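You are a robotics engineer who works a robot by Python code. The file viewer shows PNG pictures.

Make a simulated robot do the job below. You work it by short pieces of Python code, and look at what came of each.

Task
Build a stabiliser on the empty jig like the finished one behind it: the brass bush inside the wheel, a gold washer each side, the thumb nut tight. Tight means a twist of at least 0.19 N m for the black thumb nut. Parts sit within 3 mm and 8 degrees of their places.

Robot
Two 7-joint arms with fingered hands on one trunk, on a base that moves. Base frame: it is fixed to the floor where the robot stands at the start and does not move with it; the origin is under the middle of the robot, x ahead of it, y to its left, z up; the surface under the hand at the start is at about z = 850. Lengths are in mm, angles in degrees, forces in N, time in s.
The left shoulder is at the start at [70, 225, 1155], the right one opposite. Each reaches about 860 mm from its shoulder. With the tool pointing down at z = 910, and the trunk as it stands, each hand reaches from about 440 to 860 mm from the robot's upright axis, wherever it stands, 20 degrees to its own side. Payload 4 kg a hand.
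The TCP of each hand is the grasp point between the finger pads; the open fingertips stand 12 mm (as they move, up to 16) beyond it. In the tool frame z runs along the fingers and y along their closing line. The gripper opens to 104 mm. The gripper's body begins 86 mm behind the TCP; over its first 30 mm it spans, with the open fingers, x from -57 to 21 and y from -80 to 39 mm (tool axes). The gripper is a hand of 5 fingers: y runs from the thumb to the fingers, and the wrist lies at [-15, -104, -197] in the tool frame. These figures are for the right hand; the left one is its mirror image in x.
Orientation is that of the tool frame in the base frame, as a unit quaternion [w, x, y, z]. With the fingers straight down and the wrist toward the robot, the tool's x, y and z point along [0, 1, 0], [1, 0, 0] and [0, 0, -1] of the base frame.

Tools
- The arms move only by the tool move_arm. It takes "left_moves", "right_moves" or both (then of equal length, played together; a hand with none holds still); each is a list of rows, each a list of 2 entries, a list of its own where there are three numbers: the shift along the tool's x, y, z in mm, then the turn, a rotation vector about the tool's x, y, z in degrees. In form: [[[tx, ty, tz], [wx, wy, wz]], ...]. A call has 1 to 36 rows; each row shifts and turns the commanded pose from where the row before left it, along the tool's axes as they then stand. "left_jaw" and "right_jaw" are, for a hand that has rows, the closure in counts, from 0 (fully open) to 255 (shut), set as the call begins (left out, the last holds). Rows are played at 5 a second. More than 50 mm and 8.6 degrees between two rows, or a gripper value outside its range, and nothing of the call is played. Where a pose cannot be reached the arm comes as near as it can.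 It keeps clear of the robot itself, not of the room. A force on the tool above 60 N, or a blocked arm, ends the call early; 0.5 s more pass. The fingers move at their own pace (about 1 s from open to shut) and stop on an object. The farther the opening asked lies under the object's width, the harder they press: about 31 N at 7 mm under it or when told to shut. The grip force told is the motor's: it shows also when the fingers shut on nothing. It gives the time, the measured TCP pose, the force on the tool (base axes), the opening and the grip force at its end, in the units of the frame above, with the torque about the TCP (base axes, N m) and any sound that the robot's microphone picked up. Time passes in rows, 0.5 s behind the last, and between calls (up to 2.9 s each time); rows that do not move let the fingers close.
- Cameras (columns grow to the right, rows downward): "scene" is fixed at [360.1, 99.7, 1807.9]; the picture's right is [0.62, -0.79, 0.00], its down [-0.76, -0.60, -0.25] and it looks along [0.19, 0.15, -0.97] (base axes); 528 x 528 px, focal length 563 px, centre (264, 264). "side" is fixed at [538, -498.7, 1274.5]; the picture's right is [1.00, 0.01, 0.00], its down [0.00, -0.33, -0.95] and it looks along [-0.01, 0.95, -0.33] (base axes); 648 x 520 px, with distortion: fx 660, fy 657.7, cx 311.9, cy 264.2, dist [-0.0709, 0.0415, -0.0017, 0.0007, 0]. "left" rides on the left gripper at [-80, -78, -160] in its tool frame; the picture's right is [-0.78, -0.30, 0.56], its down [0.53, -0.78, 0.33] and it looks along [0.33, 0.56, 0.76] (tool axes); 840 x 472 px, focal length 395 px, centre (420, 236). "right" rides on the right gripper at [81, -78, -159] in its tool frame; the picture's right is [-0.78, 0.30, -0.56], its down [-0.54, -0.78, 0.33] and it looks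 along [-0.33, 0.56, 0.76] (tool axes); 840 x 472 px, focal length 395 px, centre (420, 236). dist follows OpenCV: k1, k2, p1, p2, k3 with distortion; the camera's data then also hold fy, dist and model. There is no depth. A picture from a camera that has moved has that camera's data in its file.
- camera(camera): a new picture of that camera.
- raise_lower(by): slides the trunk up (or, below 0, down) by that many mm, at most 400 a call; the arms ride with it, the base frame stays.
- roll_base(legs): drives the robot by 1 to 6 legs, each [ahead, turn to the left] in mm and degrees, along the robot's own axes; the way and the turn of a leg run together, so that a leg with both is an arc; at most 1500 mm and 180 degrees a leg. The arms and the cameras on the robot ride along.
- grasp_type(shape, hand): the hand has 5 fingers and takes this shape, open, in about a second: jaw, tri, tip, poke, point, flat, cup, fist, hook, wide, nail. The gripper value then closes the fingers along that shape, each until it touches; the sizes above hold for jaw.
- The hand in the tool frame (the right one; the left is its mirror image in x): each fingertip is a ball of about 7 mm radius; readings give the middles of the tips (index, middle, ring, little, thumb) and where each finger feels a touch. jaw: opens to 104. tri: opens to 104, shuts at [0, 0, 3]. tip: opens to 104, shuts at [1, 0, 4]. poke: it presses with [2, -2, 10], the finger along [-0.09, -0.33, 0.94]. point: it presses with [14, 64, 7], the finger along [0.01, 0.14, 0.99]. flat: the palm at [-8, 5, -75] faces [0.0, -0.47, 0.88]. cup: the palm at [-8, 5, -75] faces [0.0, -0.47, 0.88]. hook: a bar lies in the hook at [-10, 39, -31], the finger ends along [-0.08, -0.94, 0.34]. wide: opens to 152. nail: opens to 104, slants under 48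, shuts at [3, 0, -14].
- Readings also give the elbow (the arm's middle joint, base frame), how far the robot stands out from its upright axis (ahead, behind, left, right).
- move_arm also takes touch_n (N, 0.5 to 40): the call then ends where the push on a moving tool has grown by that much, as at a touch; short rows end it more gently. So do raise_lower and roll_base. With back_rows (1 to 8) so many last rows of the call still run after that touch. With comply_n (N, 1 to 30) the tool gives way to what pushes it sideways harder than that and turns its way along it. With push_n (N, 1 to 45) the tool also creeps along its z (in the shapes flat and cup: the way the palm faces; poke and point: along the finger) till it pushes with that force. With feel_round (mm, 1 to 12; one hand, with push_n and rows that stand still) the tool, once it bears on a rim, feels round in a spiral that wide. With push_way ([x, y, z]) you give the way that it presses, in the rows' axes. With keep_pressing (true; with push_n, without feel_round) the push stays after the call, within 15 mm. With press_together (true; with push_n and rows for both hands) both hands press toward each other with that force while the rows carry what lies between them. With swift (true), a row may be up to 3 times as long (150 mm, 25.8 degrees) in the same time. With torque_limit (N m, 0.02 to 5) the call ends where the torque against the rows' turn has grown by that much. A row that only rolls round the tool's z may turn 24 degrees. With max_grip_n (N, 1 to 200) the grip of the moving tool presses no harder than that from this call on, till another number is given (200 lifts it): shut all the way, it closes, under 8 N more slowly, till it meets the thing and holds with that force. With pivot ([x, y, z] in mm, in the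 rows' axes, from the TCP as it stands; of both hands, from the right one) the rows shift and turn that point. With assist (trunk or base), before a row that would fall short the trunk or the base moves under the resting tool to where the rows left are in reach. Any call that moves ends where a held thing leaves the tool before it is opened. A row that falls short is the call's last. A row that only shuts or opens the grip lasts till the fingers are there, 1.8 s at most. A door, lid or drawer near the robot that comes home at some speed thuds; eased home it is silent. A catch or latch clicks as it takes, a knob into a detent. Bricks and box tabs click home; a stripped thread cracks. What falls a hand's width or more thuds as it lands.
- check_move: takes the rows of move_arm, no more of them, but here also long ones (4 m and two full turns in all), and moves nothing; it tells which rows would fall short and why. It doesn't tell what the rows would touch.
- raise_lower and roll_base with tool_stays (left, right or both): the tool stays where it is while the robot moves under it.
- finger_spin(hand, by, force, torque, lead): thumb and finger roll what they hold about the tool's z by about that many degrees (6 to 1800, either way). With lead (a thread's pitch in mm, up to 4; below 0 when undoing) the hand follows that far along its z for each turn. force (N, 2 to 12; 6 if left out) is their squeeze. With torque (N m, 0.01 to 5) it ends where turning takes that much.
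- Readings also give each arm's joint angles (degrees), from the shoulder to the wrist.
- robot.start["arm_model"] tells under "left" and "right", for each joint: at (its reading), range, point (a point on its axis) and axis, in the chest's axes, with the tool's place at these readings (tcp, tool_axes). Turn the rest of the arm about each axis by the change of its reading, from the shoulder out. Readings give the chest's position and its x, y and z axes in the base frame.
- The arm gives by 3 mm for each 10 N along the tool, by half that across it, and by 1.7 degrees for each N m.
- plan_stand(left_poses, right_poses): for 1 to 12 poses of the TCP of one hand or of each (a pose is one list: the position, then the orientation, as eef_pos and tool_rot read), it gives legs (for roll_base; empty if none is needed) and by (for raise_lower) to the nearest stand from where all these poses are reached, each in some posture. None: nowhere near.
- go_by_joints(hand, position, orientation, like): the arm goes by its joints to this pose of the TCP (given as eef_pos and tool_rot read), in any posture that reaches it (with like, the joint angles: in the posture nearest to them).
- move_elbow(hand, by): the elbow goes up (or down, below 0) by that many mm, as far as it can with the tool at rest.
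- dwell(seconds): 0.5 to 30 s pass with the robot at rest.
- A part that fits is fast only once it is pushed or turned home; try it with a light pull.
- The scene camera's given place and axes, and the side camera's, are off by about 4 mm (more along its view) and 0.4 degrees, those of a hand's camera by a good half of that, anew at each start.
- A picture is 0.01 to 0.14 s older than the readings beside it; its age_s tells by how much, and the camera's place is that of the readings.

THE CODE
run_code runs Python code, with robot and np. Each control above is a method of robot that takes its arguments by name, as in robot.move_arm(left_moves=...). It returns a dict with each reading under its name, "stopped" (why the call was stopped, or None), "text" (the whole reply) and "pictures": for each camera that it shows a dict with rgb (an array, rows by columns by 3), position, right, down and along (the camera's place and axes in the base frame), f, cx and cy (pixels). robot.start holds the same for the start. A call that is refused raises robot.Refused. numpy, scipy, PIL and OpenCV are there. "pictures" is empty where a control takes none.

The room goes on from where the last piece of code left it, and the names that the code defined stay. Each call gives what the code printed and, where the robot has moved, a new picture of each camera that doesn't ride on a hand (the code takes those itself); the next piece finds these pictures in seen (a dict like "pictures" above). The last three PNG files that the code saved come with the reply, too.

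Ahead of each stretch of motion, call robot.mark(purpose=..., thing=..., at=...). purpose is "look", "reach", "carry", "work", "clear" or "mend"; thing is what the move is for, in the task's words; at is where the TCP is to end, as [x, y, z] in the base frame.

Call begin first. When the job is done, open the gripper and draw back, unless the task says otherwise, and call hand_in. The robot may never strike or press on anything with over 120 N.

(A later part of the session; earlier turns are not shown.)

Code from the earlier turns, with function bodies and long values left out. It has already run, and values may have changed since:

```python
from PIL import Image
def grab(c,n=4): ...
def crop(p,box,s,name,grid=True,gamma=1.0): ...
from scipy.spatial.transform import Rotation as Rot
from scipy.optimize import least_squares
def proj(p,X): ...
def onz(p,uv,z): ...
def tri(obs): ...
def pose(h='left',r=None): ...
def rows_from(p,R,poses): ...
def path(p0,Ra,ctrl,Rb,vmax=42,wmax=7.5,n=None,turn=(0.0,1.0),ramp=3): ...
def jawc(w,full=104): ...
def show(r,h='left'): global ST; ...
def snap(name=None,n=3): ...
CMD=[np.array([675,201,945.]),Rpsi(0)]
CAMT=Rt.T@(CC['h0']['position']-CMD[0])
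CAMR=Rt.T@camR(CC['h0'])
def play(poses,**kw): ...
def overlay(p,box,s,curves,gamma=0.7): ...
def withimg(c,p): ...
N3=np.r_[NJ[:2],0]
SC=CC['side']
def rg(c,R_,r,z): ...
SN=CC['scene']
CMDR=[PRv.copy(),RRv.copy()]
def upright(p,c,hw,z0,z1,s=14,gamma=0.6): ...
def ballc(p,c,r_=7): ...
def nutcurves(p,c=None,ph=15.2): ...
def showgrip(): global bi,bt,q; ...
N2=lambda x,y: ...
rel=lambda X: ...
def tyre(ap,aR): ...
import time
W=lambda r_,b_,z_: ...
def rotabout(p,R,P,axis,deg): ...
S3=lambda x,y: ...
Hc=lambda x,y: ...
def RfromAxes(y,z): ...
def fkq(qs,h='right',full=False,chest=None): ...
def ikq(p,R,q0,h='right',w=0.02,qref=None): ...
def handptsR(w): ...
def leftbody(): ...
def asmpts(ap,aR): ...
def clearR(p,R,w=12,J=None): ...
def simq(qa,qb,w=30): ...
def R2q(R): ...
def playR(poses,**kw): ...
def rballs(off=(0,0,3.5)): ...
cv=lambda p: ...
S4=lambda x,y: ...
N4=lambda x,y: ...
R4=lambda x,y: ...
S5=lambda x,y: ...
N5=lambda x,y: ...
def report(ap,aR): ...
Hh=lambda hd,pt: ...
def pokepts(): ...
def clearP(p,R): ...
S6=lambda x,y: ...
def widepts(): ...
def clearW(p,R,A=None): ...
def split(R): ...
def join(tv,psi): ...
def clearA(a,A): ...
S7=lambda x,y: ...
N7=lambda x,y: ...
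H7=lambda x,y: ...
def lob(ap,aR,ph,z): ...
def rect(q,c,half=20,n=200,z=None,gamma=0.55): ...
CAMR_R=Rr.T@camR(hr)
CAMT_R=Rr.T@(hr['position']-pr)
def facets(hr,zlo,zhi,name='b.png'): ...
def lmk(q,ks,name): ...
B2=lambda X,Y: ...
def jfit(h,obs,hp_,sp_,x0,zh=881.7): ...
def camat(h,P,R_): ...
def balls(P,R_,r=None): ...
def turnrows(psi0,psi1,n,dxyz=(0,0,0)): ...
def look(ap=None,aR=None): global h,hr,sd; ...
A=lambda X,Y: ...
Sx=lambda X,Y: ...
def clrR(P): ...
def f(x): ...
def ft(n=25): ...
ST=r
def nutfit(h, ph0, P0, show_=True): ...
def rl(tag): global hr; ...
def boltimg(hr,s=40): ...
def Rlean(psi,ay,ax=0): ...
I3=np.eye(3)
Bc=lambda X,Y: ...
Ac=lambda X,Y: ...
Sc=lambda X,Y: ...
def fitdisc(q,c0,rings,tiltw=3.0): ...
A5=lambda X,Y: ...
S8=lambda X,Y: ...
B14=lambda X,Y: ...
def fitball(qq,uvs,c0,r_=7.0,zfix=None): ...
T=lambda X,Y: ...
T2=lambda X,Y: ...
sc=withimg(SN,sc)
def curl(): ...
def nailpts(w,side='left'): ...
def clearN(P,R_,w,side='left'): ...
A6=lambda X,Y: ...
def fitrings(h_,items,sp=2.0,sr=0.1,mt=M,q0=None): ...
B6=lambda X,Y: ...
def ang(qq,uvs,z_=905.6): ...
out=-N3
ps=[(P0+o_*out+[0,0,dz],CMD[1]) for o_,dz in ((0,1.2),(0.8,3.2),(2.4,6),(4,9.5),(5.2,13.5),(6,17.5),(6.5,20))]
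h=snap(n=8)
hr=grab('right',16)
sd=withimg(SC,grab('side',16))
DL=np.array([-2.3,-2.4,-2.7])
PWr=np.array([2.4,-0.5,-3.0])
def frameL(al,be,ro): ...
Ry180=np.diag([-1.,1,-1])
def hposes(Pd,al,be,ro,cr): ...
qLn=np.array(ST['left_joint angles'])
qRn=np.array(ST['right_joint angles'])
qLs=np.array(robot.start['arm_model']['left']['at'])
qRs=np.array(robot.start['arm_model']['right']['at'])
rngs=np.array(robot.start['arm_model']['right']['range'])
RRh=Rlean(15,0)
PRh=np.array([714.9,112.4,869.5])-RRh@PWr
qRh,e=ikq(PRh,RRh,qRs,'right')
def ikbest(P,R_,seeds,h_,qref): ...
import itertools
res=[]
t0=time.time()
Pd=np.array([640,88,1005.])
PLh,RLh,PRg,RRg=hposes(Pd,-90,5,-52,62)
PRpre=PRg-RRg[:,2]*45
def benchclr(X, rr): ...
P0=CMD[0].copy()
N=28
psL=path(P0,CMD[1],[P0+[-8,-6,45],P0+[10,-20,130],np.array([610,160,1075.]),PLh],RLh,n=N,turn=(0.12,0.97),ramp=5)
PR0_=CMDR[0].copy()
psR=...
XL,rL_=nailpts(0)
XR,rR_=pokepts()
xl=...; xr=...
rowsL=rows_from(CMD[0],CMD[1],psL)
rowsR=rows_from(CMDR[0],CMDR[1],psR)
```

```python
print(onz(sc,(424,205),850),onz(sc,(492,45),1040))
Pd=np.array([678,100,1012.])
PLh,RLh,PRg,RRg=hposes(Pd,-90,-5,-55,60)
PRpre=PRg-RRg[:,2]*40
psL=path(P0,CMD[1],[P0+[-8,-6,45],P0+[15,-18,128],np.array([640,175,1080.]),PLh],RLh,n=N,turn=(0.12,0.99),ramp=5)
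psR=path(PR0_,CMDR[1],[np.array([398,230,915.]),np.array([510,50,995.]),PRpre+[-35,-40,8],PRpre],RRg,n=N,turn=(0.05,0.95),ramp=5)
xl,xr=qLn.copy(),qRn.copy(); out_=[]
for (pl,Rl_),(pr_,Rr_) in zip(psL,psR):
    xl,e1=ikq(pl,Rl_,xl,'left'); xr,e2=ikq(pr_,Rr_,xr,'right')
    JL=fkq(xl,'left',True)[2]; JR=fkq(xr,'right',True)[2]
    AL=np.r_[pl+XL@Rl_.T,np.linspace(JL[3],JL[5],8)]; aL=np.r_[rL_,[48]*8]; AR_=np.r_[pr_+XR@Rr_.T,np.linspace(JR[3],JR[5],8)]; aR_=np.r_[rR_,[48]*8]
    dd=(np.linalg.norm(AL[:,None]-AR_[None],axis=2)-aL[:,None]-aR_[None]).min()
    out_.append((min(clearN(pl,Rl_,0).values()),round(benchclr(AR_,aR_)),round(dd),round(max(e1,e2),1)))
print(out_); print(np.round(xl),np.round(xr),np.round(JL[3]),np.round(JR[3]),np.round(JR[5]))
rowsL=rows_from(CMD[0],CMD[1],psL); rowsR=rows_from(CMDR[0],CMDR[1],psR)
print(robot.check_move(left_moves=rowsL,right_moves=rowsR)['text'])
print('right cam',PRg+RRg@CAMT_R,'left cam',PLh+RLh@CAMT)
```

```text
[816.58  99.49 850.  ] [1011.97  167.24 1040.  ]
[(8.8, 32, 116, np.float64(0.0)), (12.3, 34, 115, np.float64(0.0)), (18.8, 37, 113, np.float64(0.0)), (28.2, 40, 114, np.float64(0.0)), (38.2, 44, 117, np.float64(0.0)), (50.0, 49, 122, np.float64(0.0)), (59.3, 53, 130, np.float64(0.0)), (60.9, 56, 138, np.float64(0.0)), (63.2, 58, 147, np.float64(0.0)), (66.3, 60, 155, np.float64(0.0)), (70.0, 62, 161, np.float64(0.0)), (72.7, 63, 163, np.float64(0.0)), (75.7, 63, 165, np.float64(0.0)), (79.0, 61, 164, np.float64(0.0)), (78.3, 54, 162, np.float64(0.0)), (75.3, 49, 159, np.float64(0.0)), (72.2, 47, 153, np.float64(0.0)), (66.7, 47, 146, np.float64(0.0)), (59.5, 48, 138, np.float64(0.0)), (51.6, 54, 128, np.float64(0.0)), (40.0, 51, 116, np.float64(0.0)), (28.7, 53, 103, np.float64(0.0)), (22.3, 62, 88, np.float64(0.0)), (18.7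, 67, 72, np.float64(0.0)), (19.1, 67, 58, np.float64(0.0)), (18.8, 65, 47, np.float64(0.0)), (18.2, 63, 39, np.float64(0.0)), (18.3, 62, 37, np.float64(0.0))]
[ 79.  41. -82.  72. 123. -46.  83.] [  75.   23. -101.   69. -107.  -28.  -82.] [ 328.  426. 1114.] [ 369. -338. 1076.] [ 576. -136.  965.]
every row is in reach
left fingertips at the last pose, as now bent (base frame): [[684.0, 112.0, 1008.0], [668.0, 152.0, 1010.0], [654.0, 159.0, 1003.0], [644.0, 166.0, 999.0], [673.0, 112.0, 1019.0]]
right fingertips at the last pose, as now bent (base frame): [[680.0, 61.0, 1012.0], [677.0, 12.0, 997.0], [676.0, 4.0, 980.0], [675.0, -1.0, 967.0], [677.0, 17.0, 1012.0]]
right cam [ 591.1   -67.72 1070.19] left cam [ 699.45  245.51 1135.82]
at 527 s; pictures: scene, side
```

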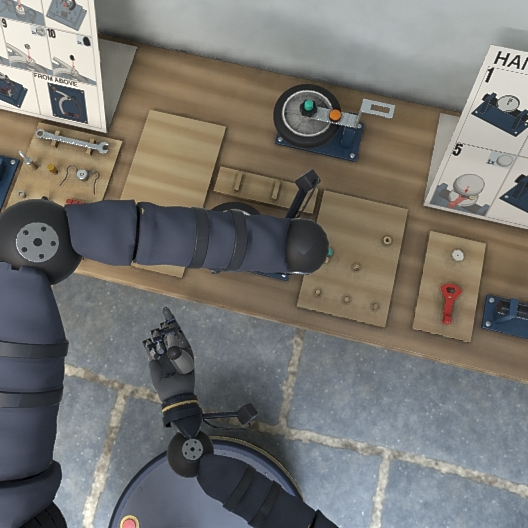

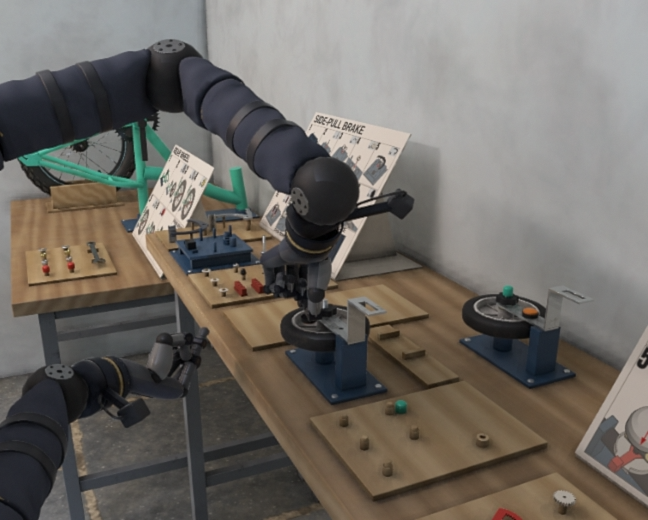

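```python
def play2(psL,psR,**kw):
    r=robot.move_arm(left_moves=rows_from(CMD[0],CMD[1],psL),right_moves=rows_from(CMDR[0],CMDR[1],psR),**kw)
    show(r); show(r,'right')
    CMD[0],CMD[1]=np.array(psL[-1][0],float),psL[-1][1]; CMDR[0],CMDR[1]=np.array(psR[-1][0],float),psR[-1][1]
    return r
robot.mark(purpose='mend',thing='orange reflector',at=[float(v) for v in PLh])
r=play2(psL,psR)
assert r['stopped'] is None
r=show(robot.grasp_type(shape='nail',hand='right'),'right')
print(r['text'])
h=snap(n=6); hr=grab('right',8); hr['tcp'],hr['Rt']=pose('right')
Image.fromarray((255*(h['rgb']/255.)**0.7).astype(np.uint8)).resize((1680,944),Image.BICUBIC).save('a.png')
Image.fromarray((255*(hr['rgb']/255.)**0.7).astype(np.uint8)).resize((1680,944),Image.BICUBIC).save('b.png')
```

```text
t 533.0 stop None | pos [ 679.1   97.7 1008.3] rpy [-81.6   54.42   7.04] F [-0.5, 0.2, 1.2] T [0.01, 0.03, 0.0] w 0.1 gf 4.4
    left_fingertips: [[-3.3, 5.1, -13.2], [9.8, -2.8, -55.6], [24.2, -5.9, -62.6], [37.3, -6.4, -67.4], [-3.2, -11.6, -14.1]]
    left_touch: [[-2.2, -0.2, -8.0], -, -, -, [-1.7, -5.5, -8.3]]
    left joints allow a turn about the tool's z of: [120.0, -50.0]
    right joints allow a turn about the tool's z of: [110.0, -50.0]
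t 533.0 stop None | pos [ 679.7   58.3 1010.6] rpy [94.85 -5.02 -0.67] F [1.0, 0.9, 0.4] T [-0.02, -0.04, -0.01] w 0.0 gf 0.1
    right_fingertips: [[1.7, -0.7, 3.0], [-9.2, -3.8, -47.9], [-24.9, -6.9, -55.5], [-36.8, -9.3, -62.0], [6.8, -4.2, -40.3]]
    left joints allow a turn about the tool's z of: [120.0, -50.0]
    right joints allow a turn about the tool's z of: [110.0, -50.0]
t 533.9 stop None | pos [ 679.9   58.4 1010.1] rpy [94.79 -4.96 -0.72] F [0.3, 0.2, 0.5] T [0.04, -0.05, 0.0] w 98.1 gf 0.0
    right_fingertips: [[0.7, 57.2, 2.9], [-9.2, -3.8, -47.9], [-24.9, -6.9, -55.5], [-35.8, -8.8, -61.5], [-0.4, -56.1, 3.4]]
t: 533.9
left_eef_pos: [678.8, 97.4, 1008.6]
left_tool_rot: [0.205, 0.222, 0.703, -0.644]
left_force: [-1.4, 0.0, -0.1]
left_ft_torque: [0.03, 0.02, -0.01]
left_grip_width: 0.1
left_grip_force: 4.0
left_shape: nail
left_fingertips: [[-3.3, 5.1, -13.2], [9.8, -2.8, -55.6], [24.2, -5.9, -62.6], [37.3, -6.4, -67.4], [-3.2, -11.6, -14.1]]
left_touch: [[-2.0, 0.3, -7.9], -, -, -, [-2.1, -5.8, -8.6]]
left_joint angles: [79.0, 41.1, -82.1, 71.9, 123.3, -45.6, 83.4]
left_elbow: [328.6, 426.4, 1118.0]
right_eef_pos: [679.9, 58.4, 1010.1]
right_tool_rot: [-0.496, 0.459, 0.498, 0.544]
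right_force: [0.3, 0.2, 0.5]
right_ft_torque: [0.04, -0.05, 0.0]
right_grip_width: 98.1
right_grip_force: 0.0
right_shape: nail
right_fingertips: [[0.7, 57.2, 2.9], [-9.2, -3.8, -47.9], [-24.9, -6.9, -55.5], [-35.8, -8.8, -61.5], [-0.4, -56.1, 3.4]]
right_joint angles: [72.5, 23.9, -96.2, 69.2, -111.9, -25.2, -80.3]
right_elbow: [366.5, -340.5, 1065.3]
trunk travel left (down, up): [-655.0, 285.0]
robot x, y, heading: [-1.7, 1.5, -0.0]
stands out: [746.0, 270.0, 497.0, 413.0]
chest position: [1.0, 1.4, 1163.3]
chest axes: [[1.0, 0.0, -0.0002], [0.0, 1.0, -0.0001], [0.0002, 0.0001, 1.0]]
at 534 s; pictures: scene, side, a.png, b.png
```

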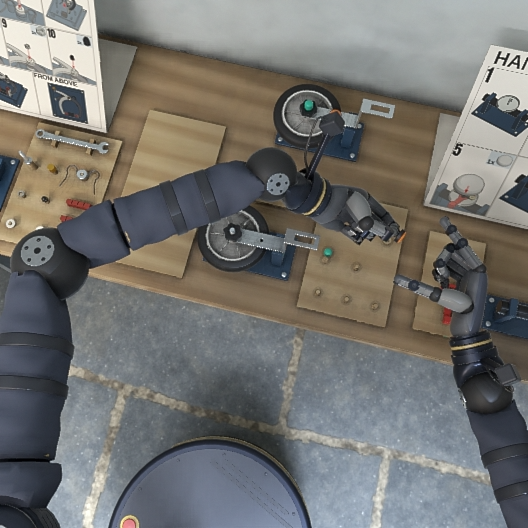

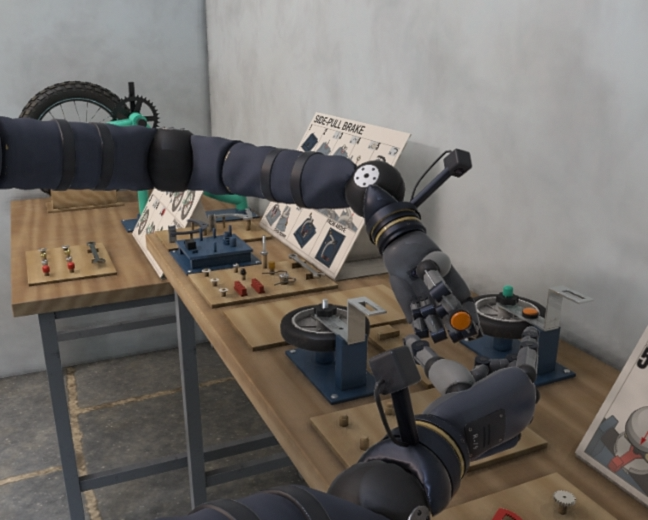

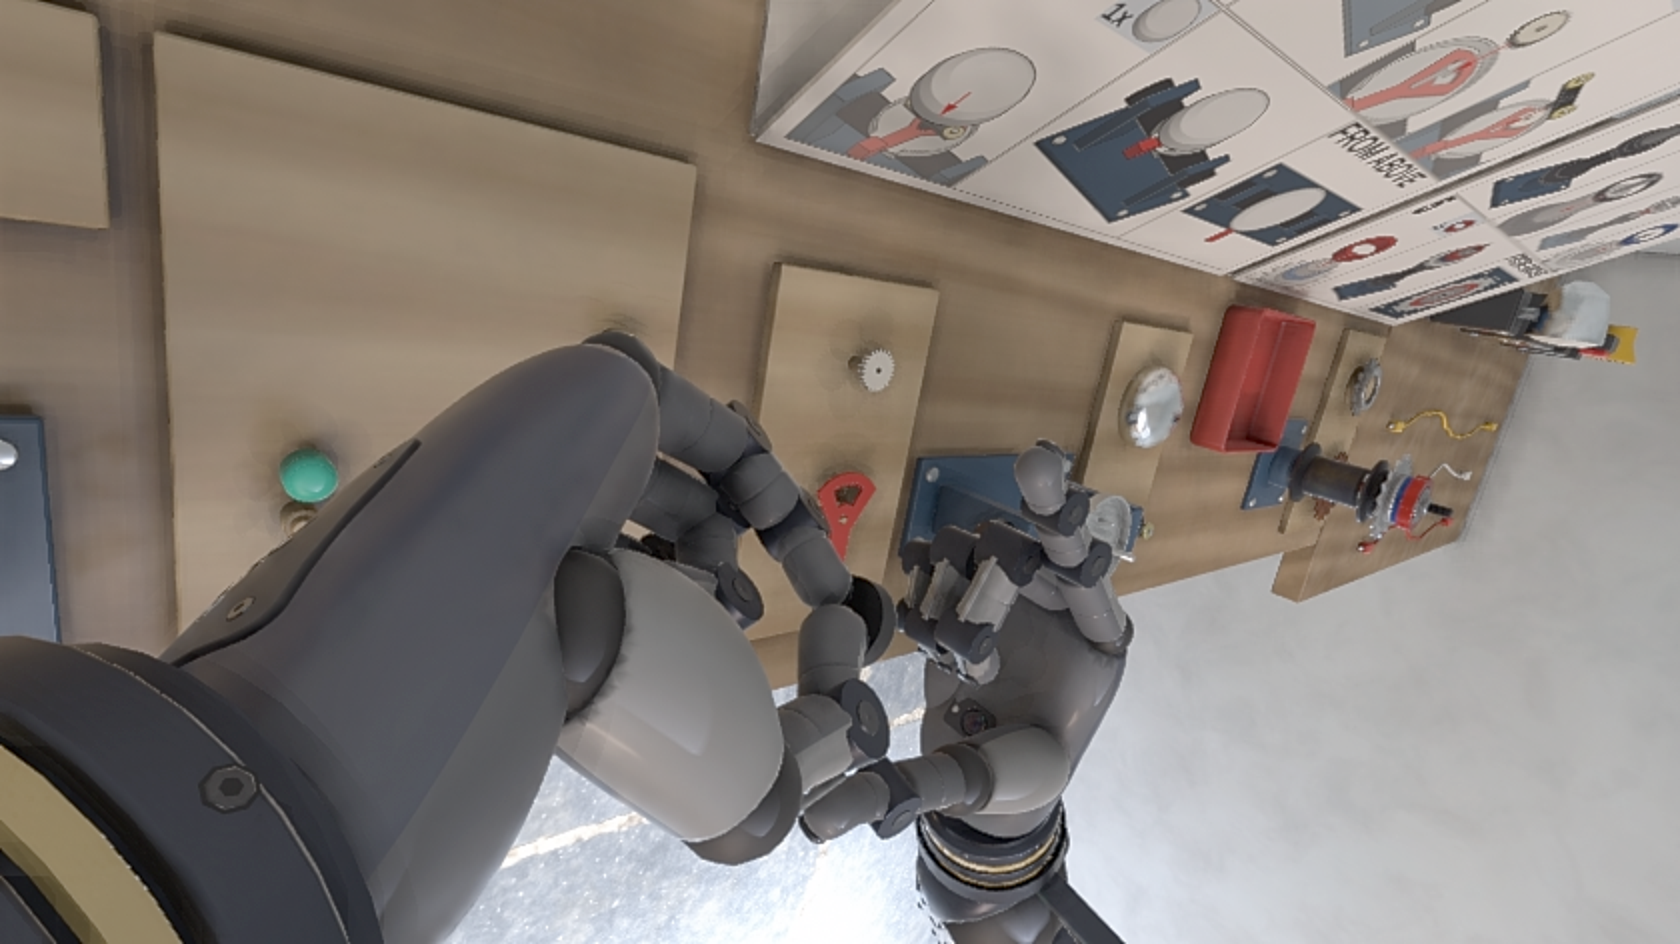

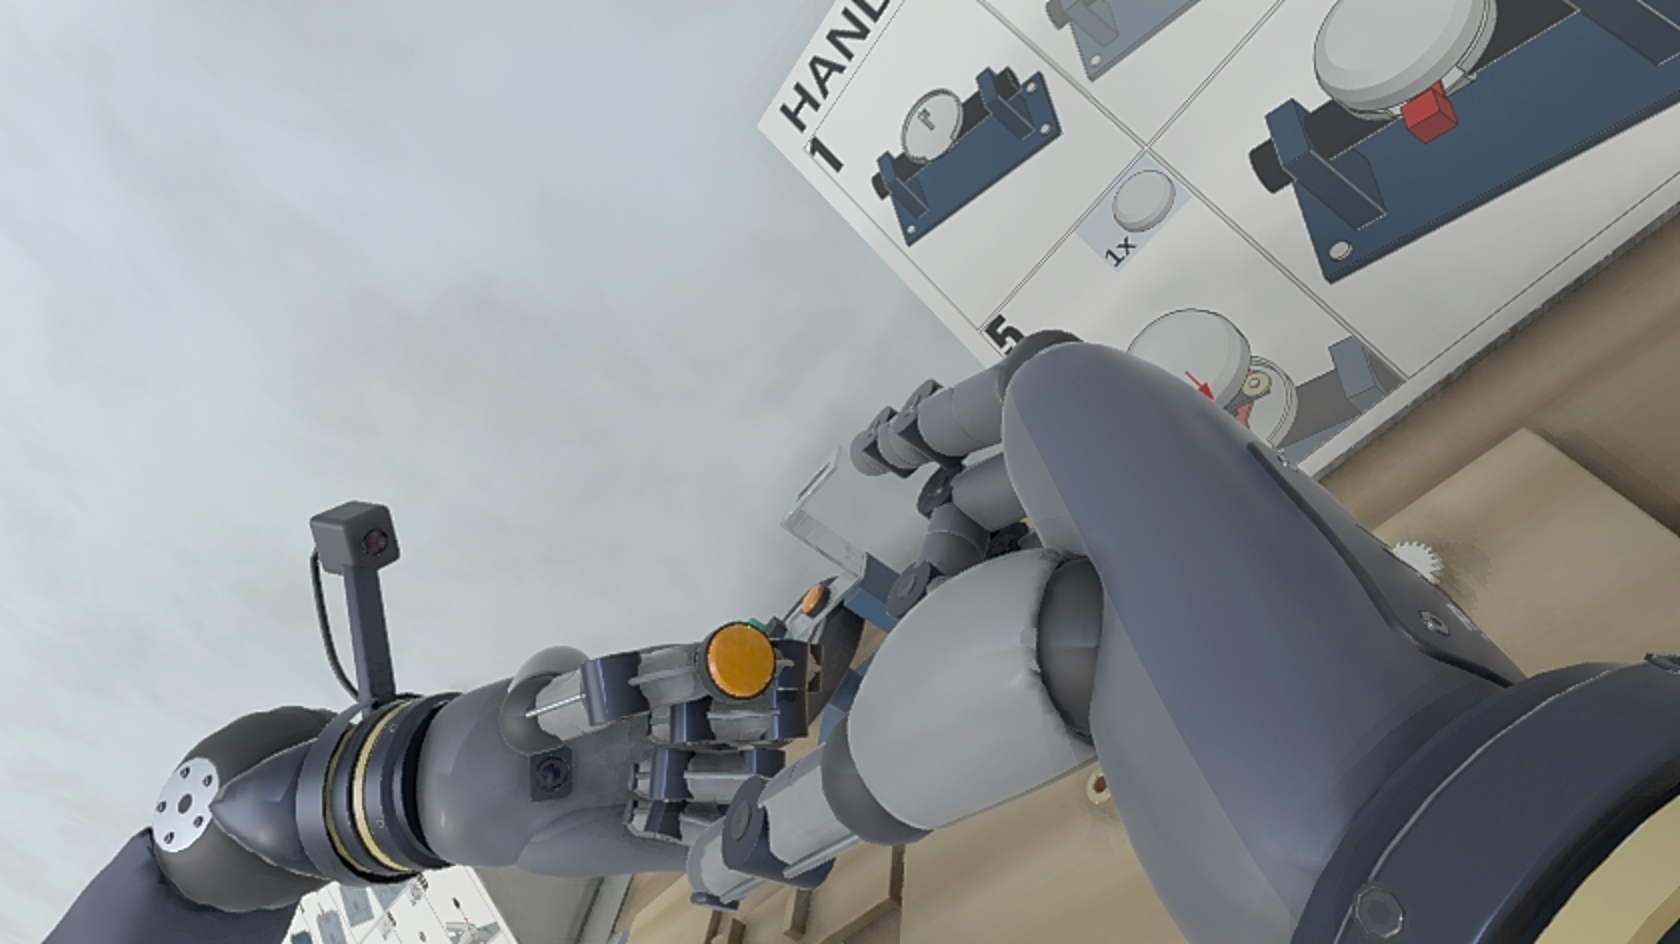

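```python
crop(h,(395,275,460,340),14,'a.png',gamma=0.4)
crop(hr,(340,300,400,360),15,'b.png',gamma=0.6)
sd=withimg(SC,grab('side',16)); sc=withimg(SN,grab('scene',16))
S=Image.new('RGB',(1600,800)); S.paste(crop(sd,(440,302,480,342),20,'t.png',gamma=0.6),(0,0)); S.paste(crop(sc,(380,216,420,256),20,'t.png',gamma=0.6),(800,0)); S.save('c.png')
print(hr['position'],hr['tcp'],hr['Rt'].T@(hr['position']-hr['tcp']),CAMT_R,CAMR_R)
```

```text
[ 595.3 -107.  1068.4] [ 679.9   58.4 1010.1] [  78.89  -77.15 -160.43] [  82.28  -80.74 -160.31] [[-0.78 -0.53 -0.33]
 [ 0.29 -0.78  0.56]
 [-0.56  0.33  0.76]]
at 534 s; pictures: b.png, t.png, c.png
```

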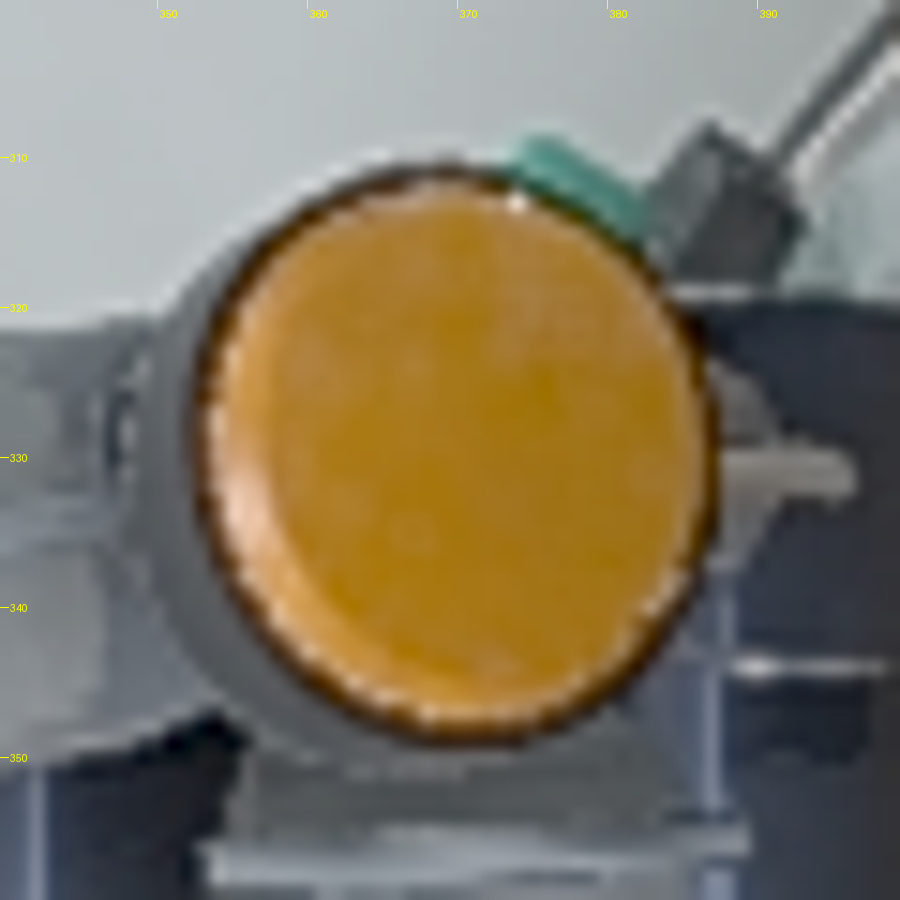

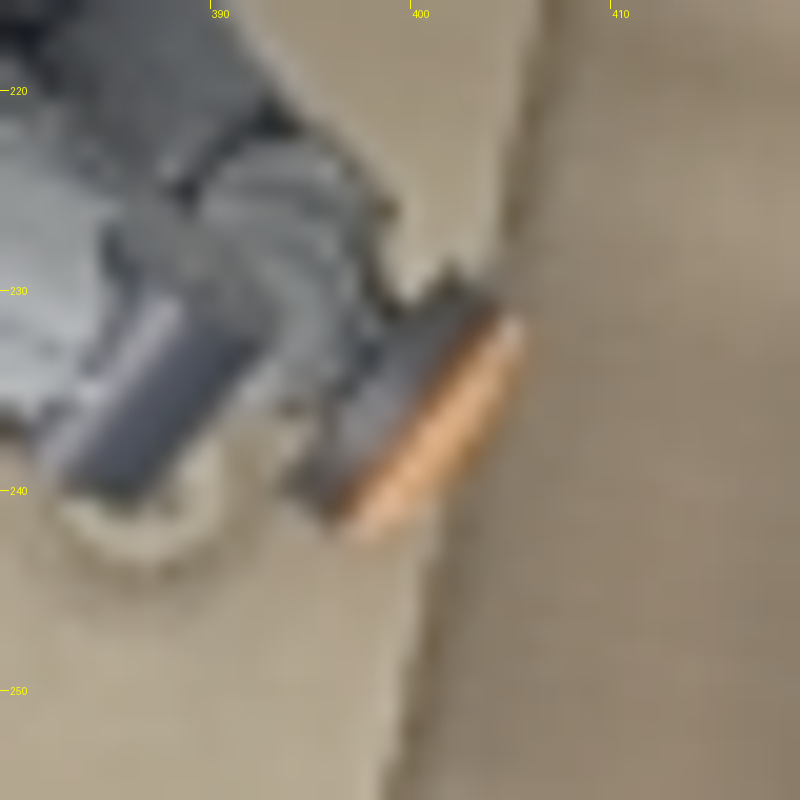

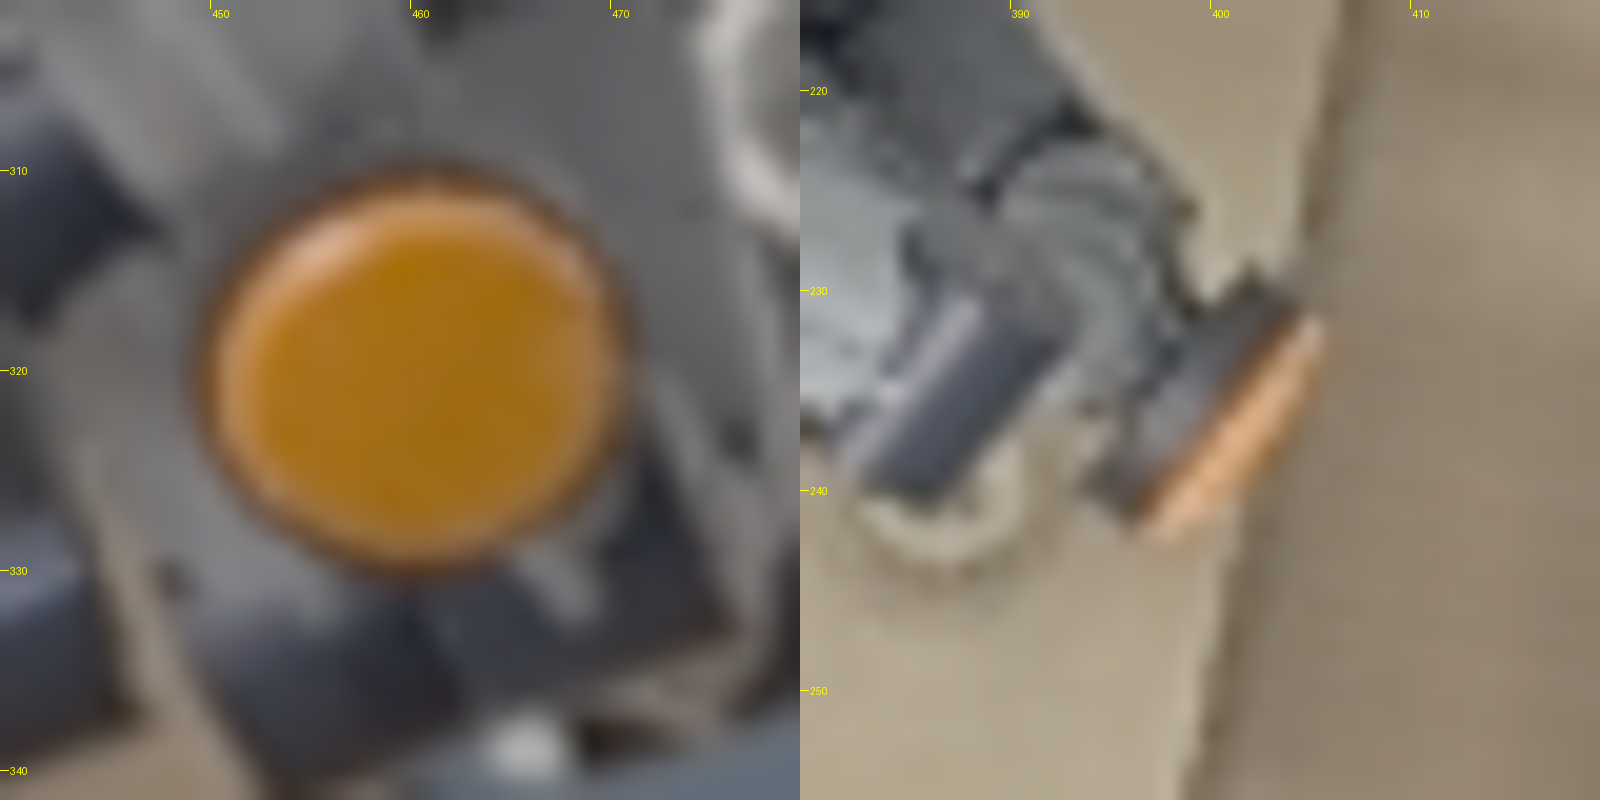

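```python
def toolcam(p,side):
    q_=dict(p); T_,R__=(CAMT,CAMR) if side=='left' else (CAMT_R,CAMR_R)
    q_['position']=T_.copy(); q_['right'],q_['down'],q_['along']=R__.T; return q_
def fitd(qq,c0,R0_,rings,zw=0.0,tiltw=4.0):
    th_=np.radians(np.arange(0,360,1.0))
    def f(x):
        Rd=Rot.from_rotvec(R0_@np.radians([x[3],x[4],0])).as_matrix()@R0_; out=[((x[:3]-c0)@R0_[:,2])*zw,x[3]/tiltw,x[4]/tiltw]
        for r_,z_,uvs in rings:
            P=proj(qq,x[:3]+np.stack([r_*np.cos(th_),r_*np.sin(th_),np.full(360,z_)],1)@Rd.T)
            for uv in uvs:
                d=np.linalg.norm(P-uv,axis=1); i=d.argmin(); t=P[(i+1)%360]-P[i-1]; t/=np.linalg.norm(t); out.append((t[0]*(uv-P[i])[1]-t[1]*(uv-P[i])[0])/0.25)
        return np.array(out)
    s=least_squares(f,np.r_[c0,0.01,0.01],diff_step=None,x_scale=1,loss='soft_l1'); print(np.round(s.x,2),np.round(s.fun,1))
    return s.x[:3],Rot.from_rotvec(R0_@np.radians([s.x[3],s.x[4],0])).as_matrix()@R0_
qr=toolcam(hr,'right'); B15=lambda X,Y: np.array([340+X/15-.5,300+Y/15-.5])
front=[B15(*p_) for p_ in [(440,160),(330,185),(245,255),(198,350),(190,450),(215,570),(285,675),(380,735),(480,750),(580,722),(660,650),(712,540),(720,440),(690,325),(620,228),(530,175)]]
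back=[B15(*p_) for p_ in [(215,265),(160,340),(135,440),(145,570),(195,680),(280,748),(380,770)]]
dc,dR_=fitd(qr,np.array([2.4,-0.5,36.]),I3,[(10.75,0,front),(10.75,5.9,back)])
overlay(qr,(340,300,400,360),15,[(rg(dc,dR_,10.75,0),'cyan'),(rg(dc,dR_,10.75,5.9),'blue'),(rg(dc,dR_,9.87,-2.3),'red')],gamma=0.6).save('b.png')
# the same from the two readings
pL,RL_=pose('left'); pR,RR_=pose('right'); print('readings',RR_.T@(pL+RL_@(DL+[0,0,5.9])-pR))
Xl=tri([(sd,np.array([440+412/20-.5,302+385/20-.5])),(sc,np.array([380+455/20-.5,216+440/20-.5]))]); print('lens top by side/scene',Xl,'cmd',PLh+RLh@(DL+[0,0,8.2]))
ql=toolcam(h,'left')
overlay(ql,(395,275,460,340),14,[(rg(DL,I3,10.75,0),'cyan'),(rg(DL,I3,10.75,5.9),'blue')],gamma=0.4).save('a.png')
print('left cam lens seen at',onz(qr,B2(376,542),0), RR_.T@(pL+RL_@CAMT-pR), proj(qr,RR_.T@(pL+RL_@CAMT-pR)),B2(376,542))
```

```text
[ 2.93 -7.23 38.78 -0.1  -3.34] [ 0.  -0.  -0.8 -0.1 -0.8 -1.  -0.6  0.8  0.4 -0.2 -0.3 -0.2 -0.1  0.8  0.7  0.4 -0.1 -0.7 -0.3  1.1  0.9  1.8  0.6 -2.  -1.8  0.2]
readings [-1.39 -0.91 35.53]
lens top by side/scene [ 677.1    96.05 1011.12] cmd [ 678.     91.83 1011.29]
left cam lens seen at [ 93.26 -35.5    0.  ] [107.75  28.6  196.94] [192.77 261.35] [187.5 270.5]
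at 534 s; pictures: b.png, a.png
```

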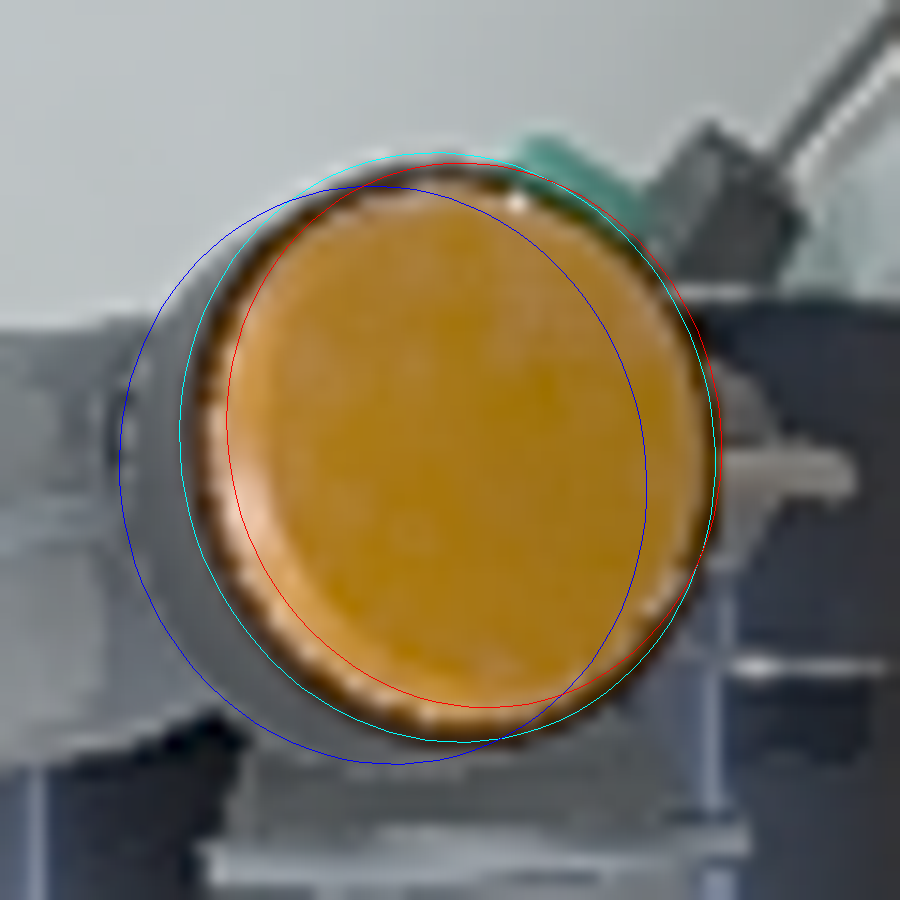

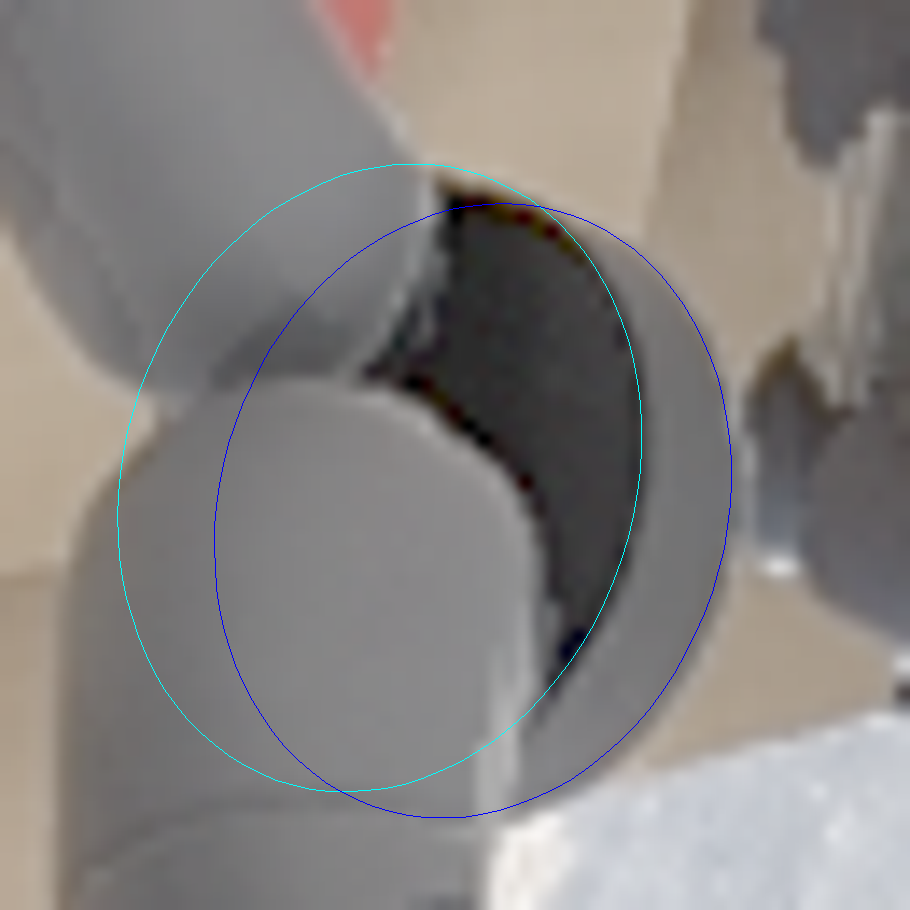

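```python
def snapR(n=8):
    p=grab('right',n); p['tcp'],p['Rt']=pose('right'); return p
Pn_=CMDR[0]+CMDR[1]@np.array([0,-4.5,26])
ps=path(CMDR[0],CMDR[1],[CMDR[0]+CMDR[1]@np.array([0,-4,10]),Pn_],CMDR[1],n=7,ramp=2)
r=playR(ps,right_jaw=jawc(31),max_grip_n=6)
h=snap(n=8); hr=snapR(10); sd=withimg(SC,grab('side',12)); sc=withimg(SN,grab('scene',16))
crop(h,(385,250,500,370),9,'a.png',gamma=0.5)
crop(hr,(350,240,470,380),8,'b.png',gamma=0.6)
S=Image.new('RGB',(1800,900)); S.paste(crop(sd,(430,292,490,352),15,'t.png',gamma=0.6),(0,0)); S.paste(crop(sc,(375,210,435,270),15,'t.png',gamma=0.6),(900,0)); S.save('c.png')
import os; os.remove('t.png')
print(r['left_grip_force'],r.get('left_touch'))
```

```text
t 535.8 stop None | pos [ 677.9   83.6 1011.6] rpy [94.79 -4.96 -0.72] F [-0.2, -0.5, 0.2] T [0.0, 0.0, -0.02] w 31.1 gf 0.0
    right_fingertips: [[2.5, 22.7, -14.0], [-9.2, -3.8, -47.9], [-25.4, -6.5, -54.8], [-35.8, -8.0, -62.4], [1.5, -22.6, -14.4]]
    right joints allow a turn about the tool's z of: [30.0, -50.0]
   cmdR [ 674.22   84.6  1007.9 ] left F [-0.4, -0.4, 0.7] None
4.6 [[-1.9, -0.6, -8.0], None, None, None, [-2.1, -4.7, -7.7]]
at 536 s; pictures: scene, side, a.png, b.png, c.png
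```

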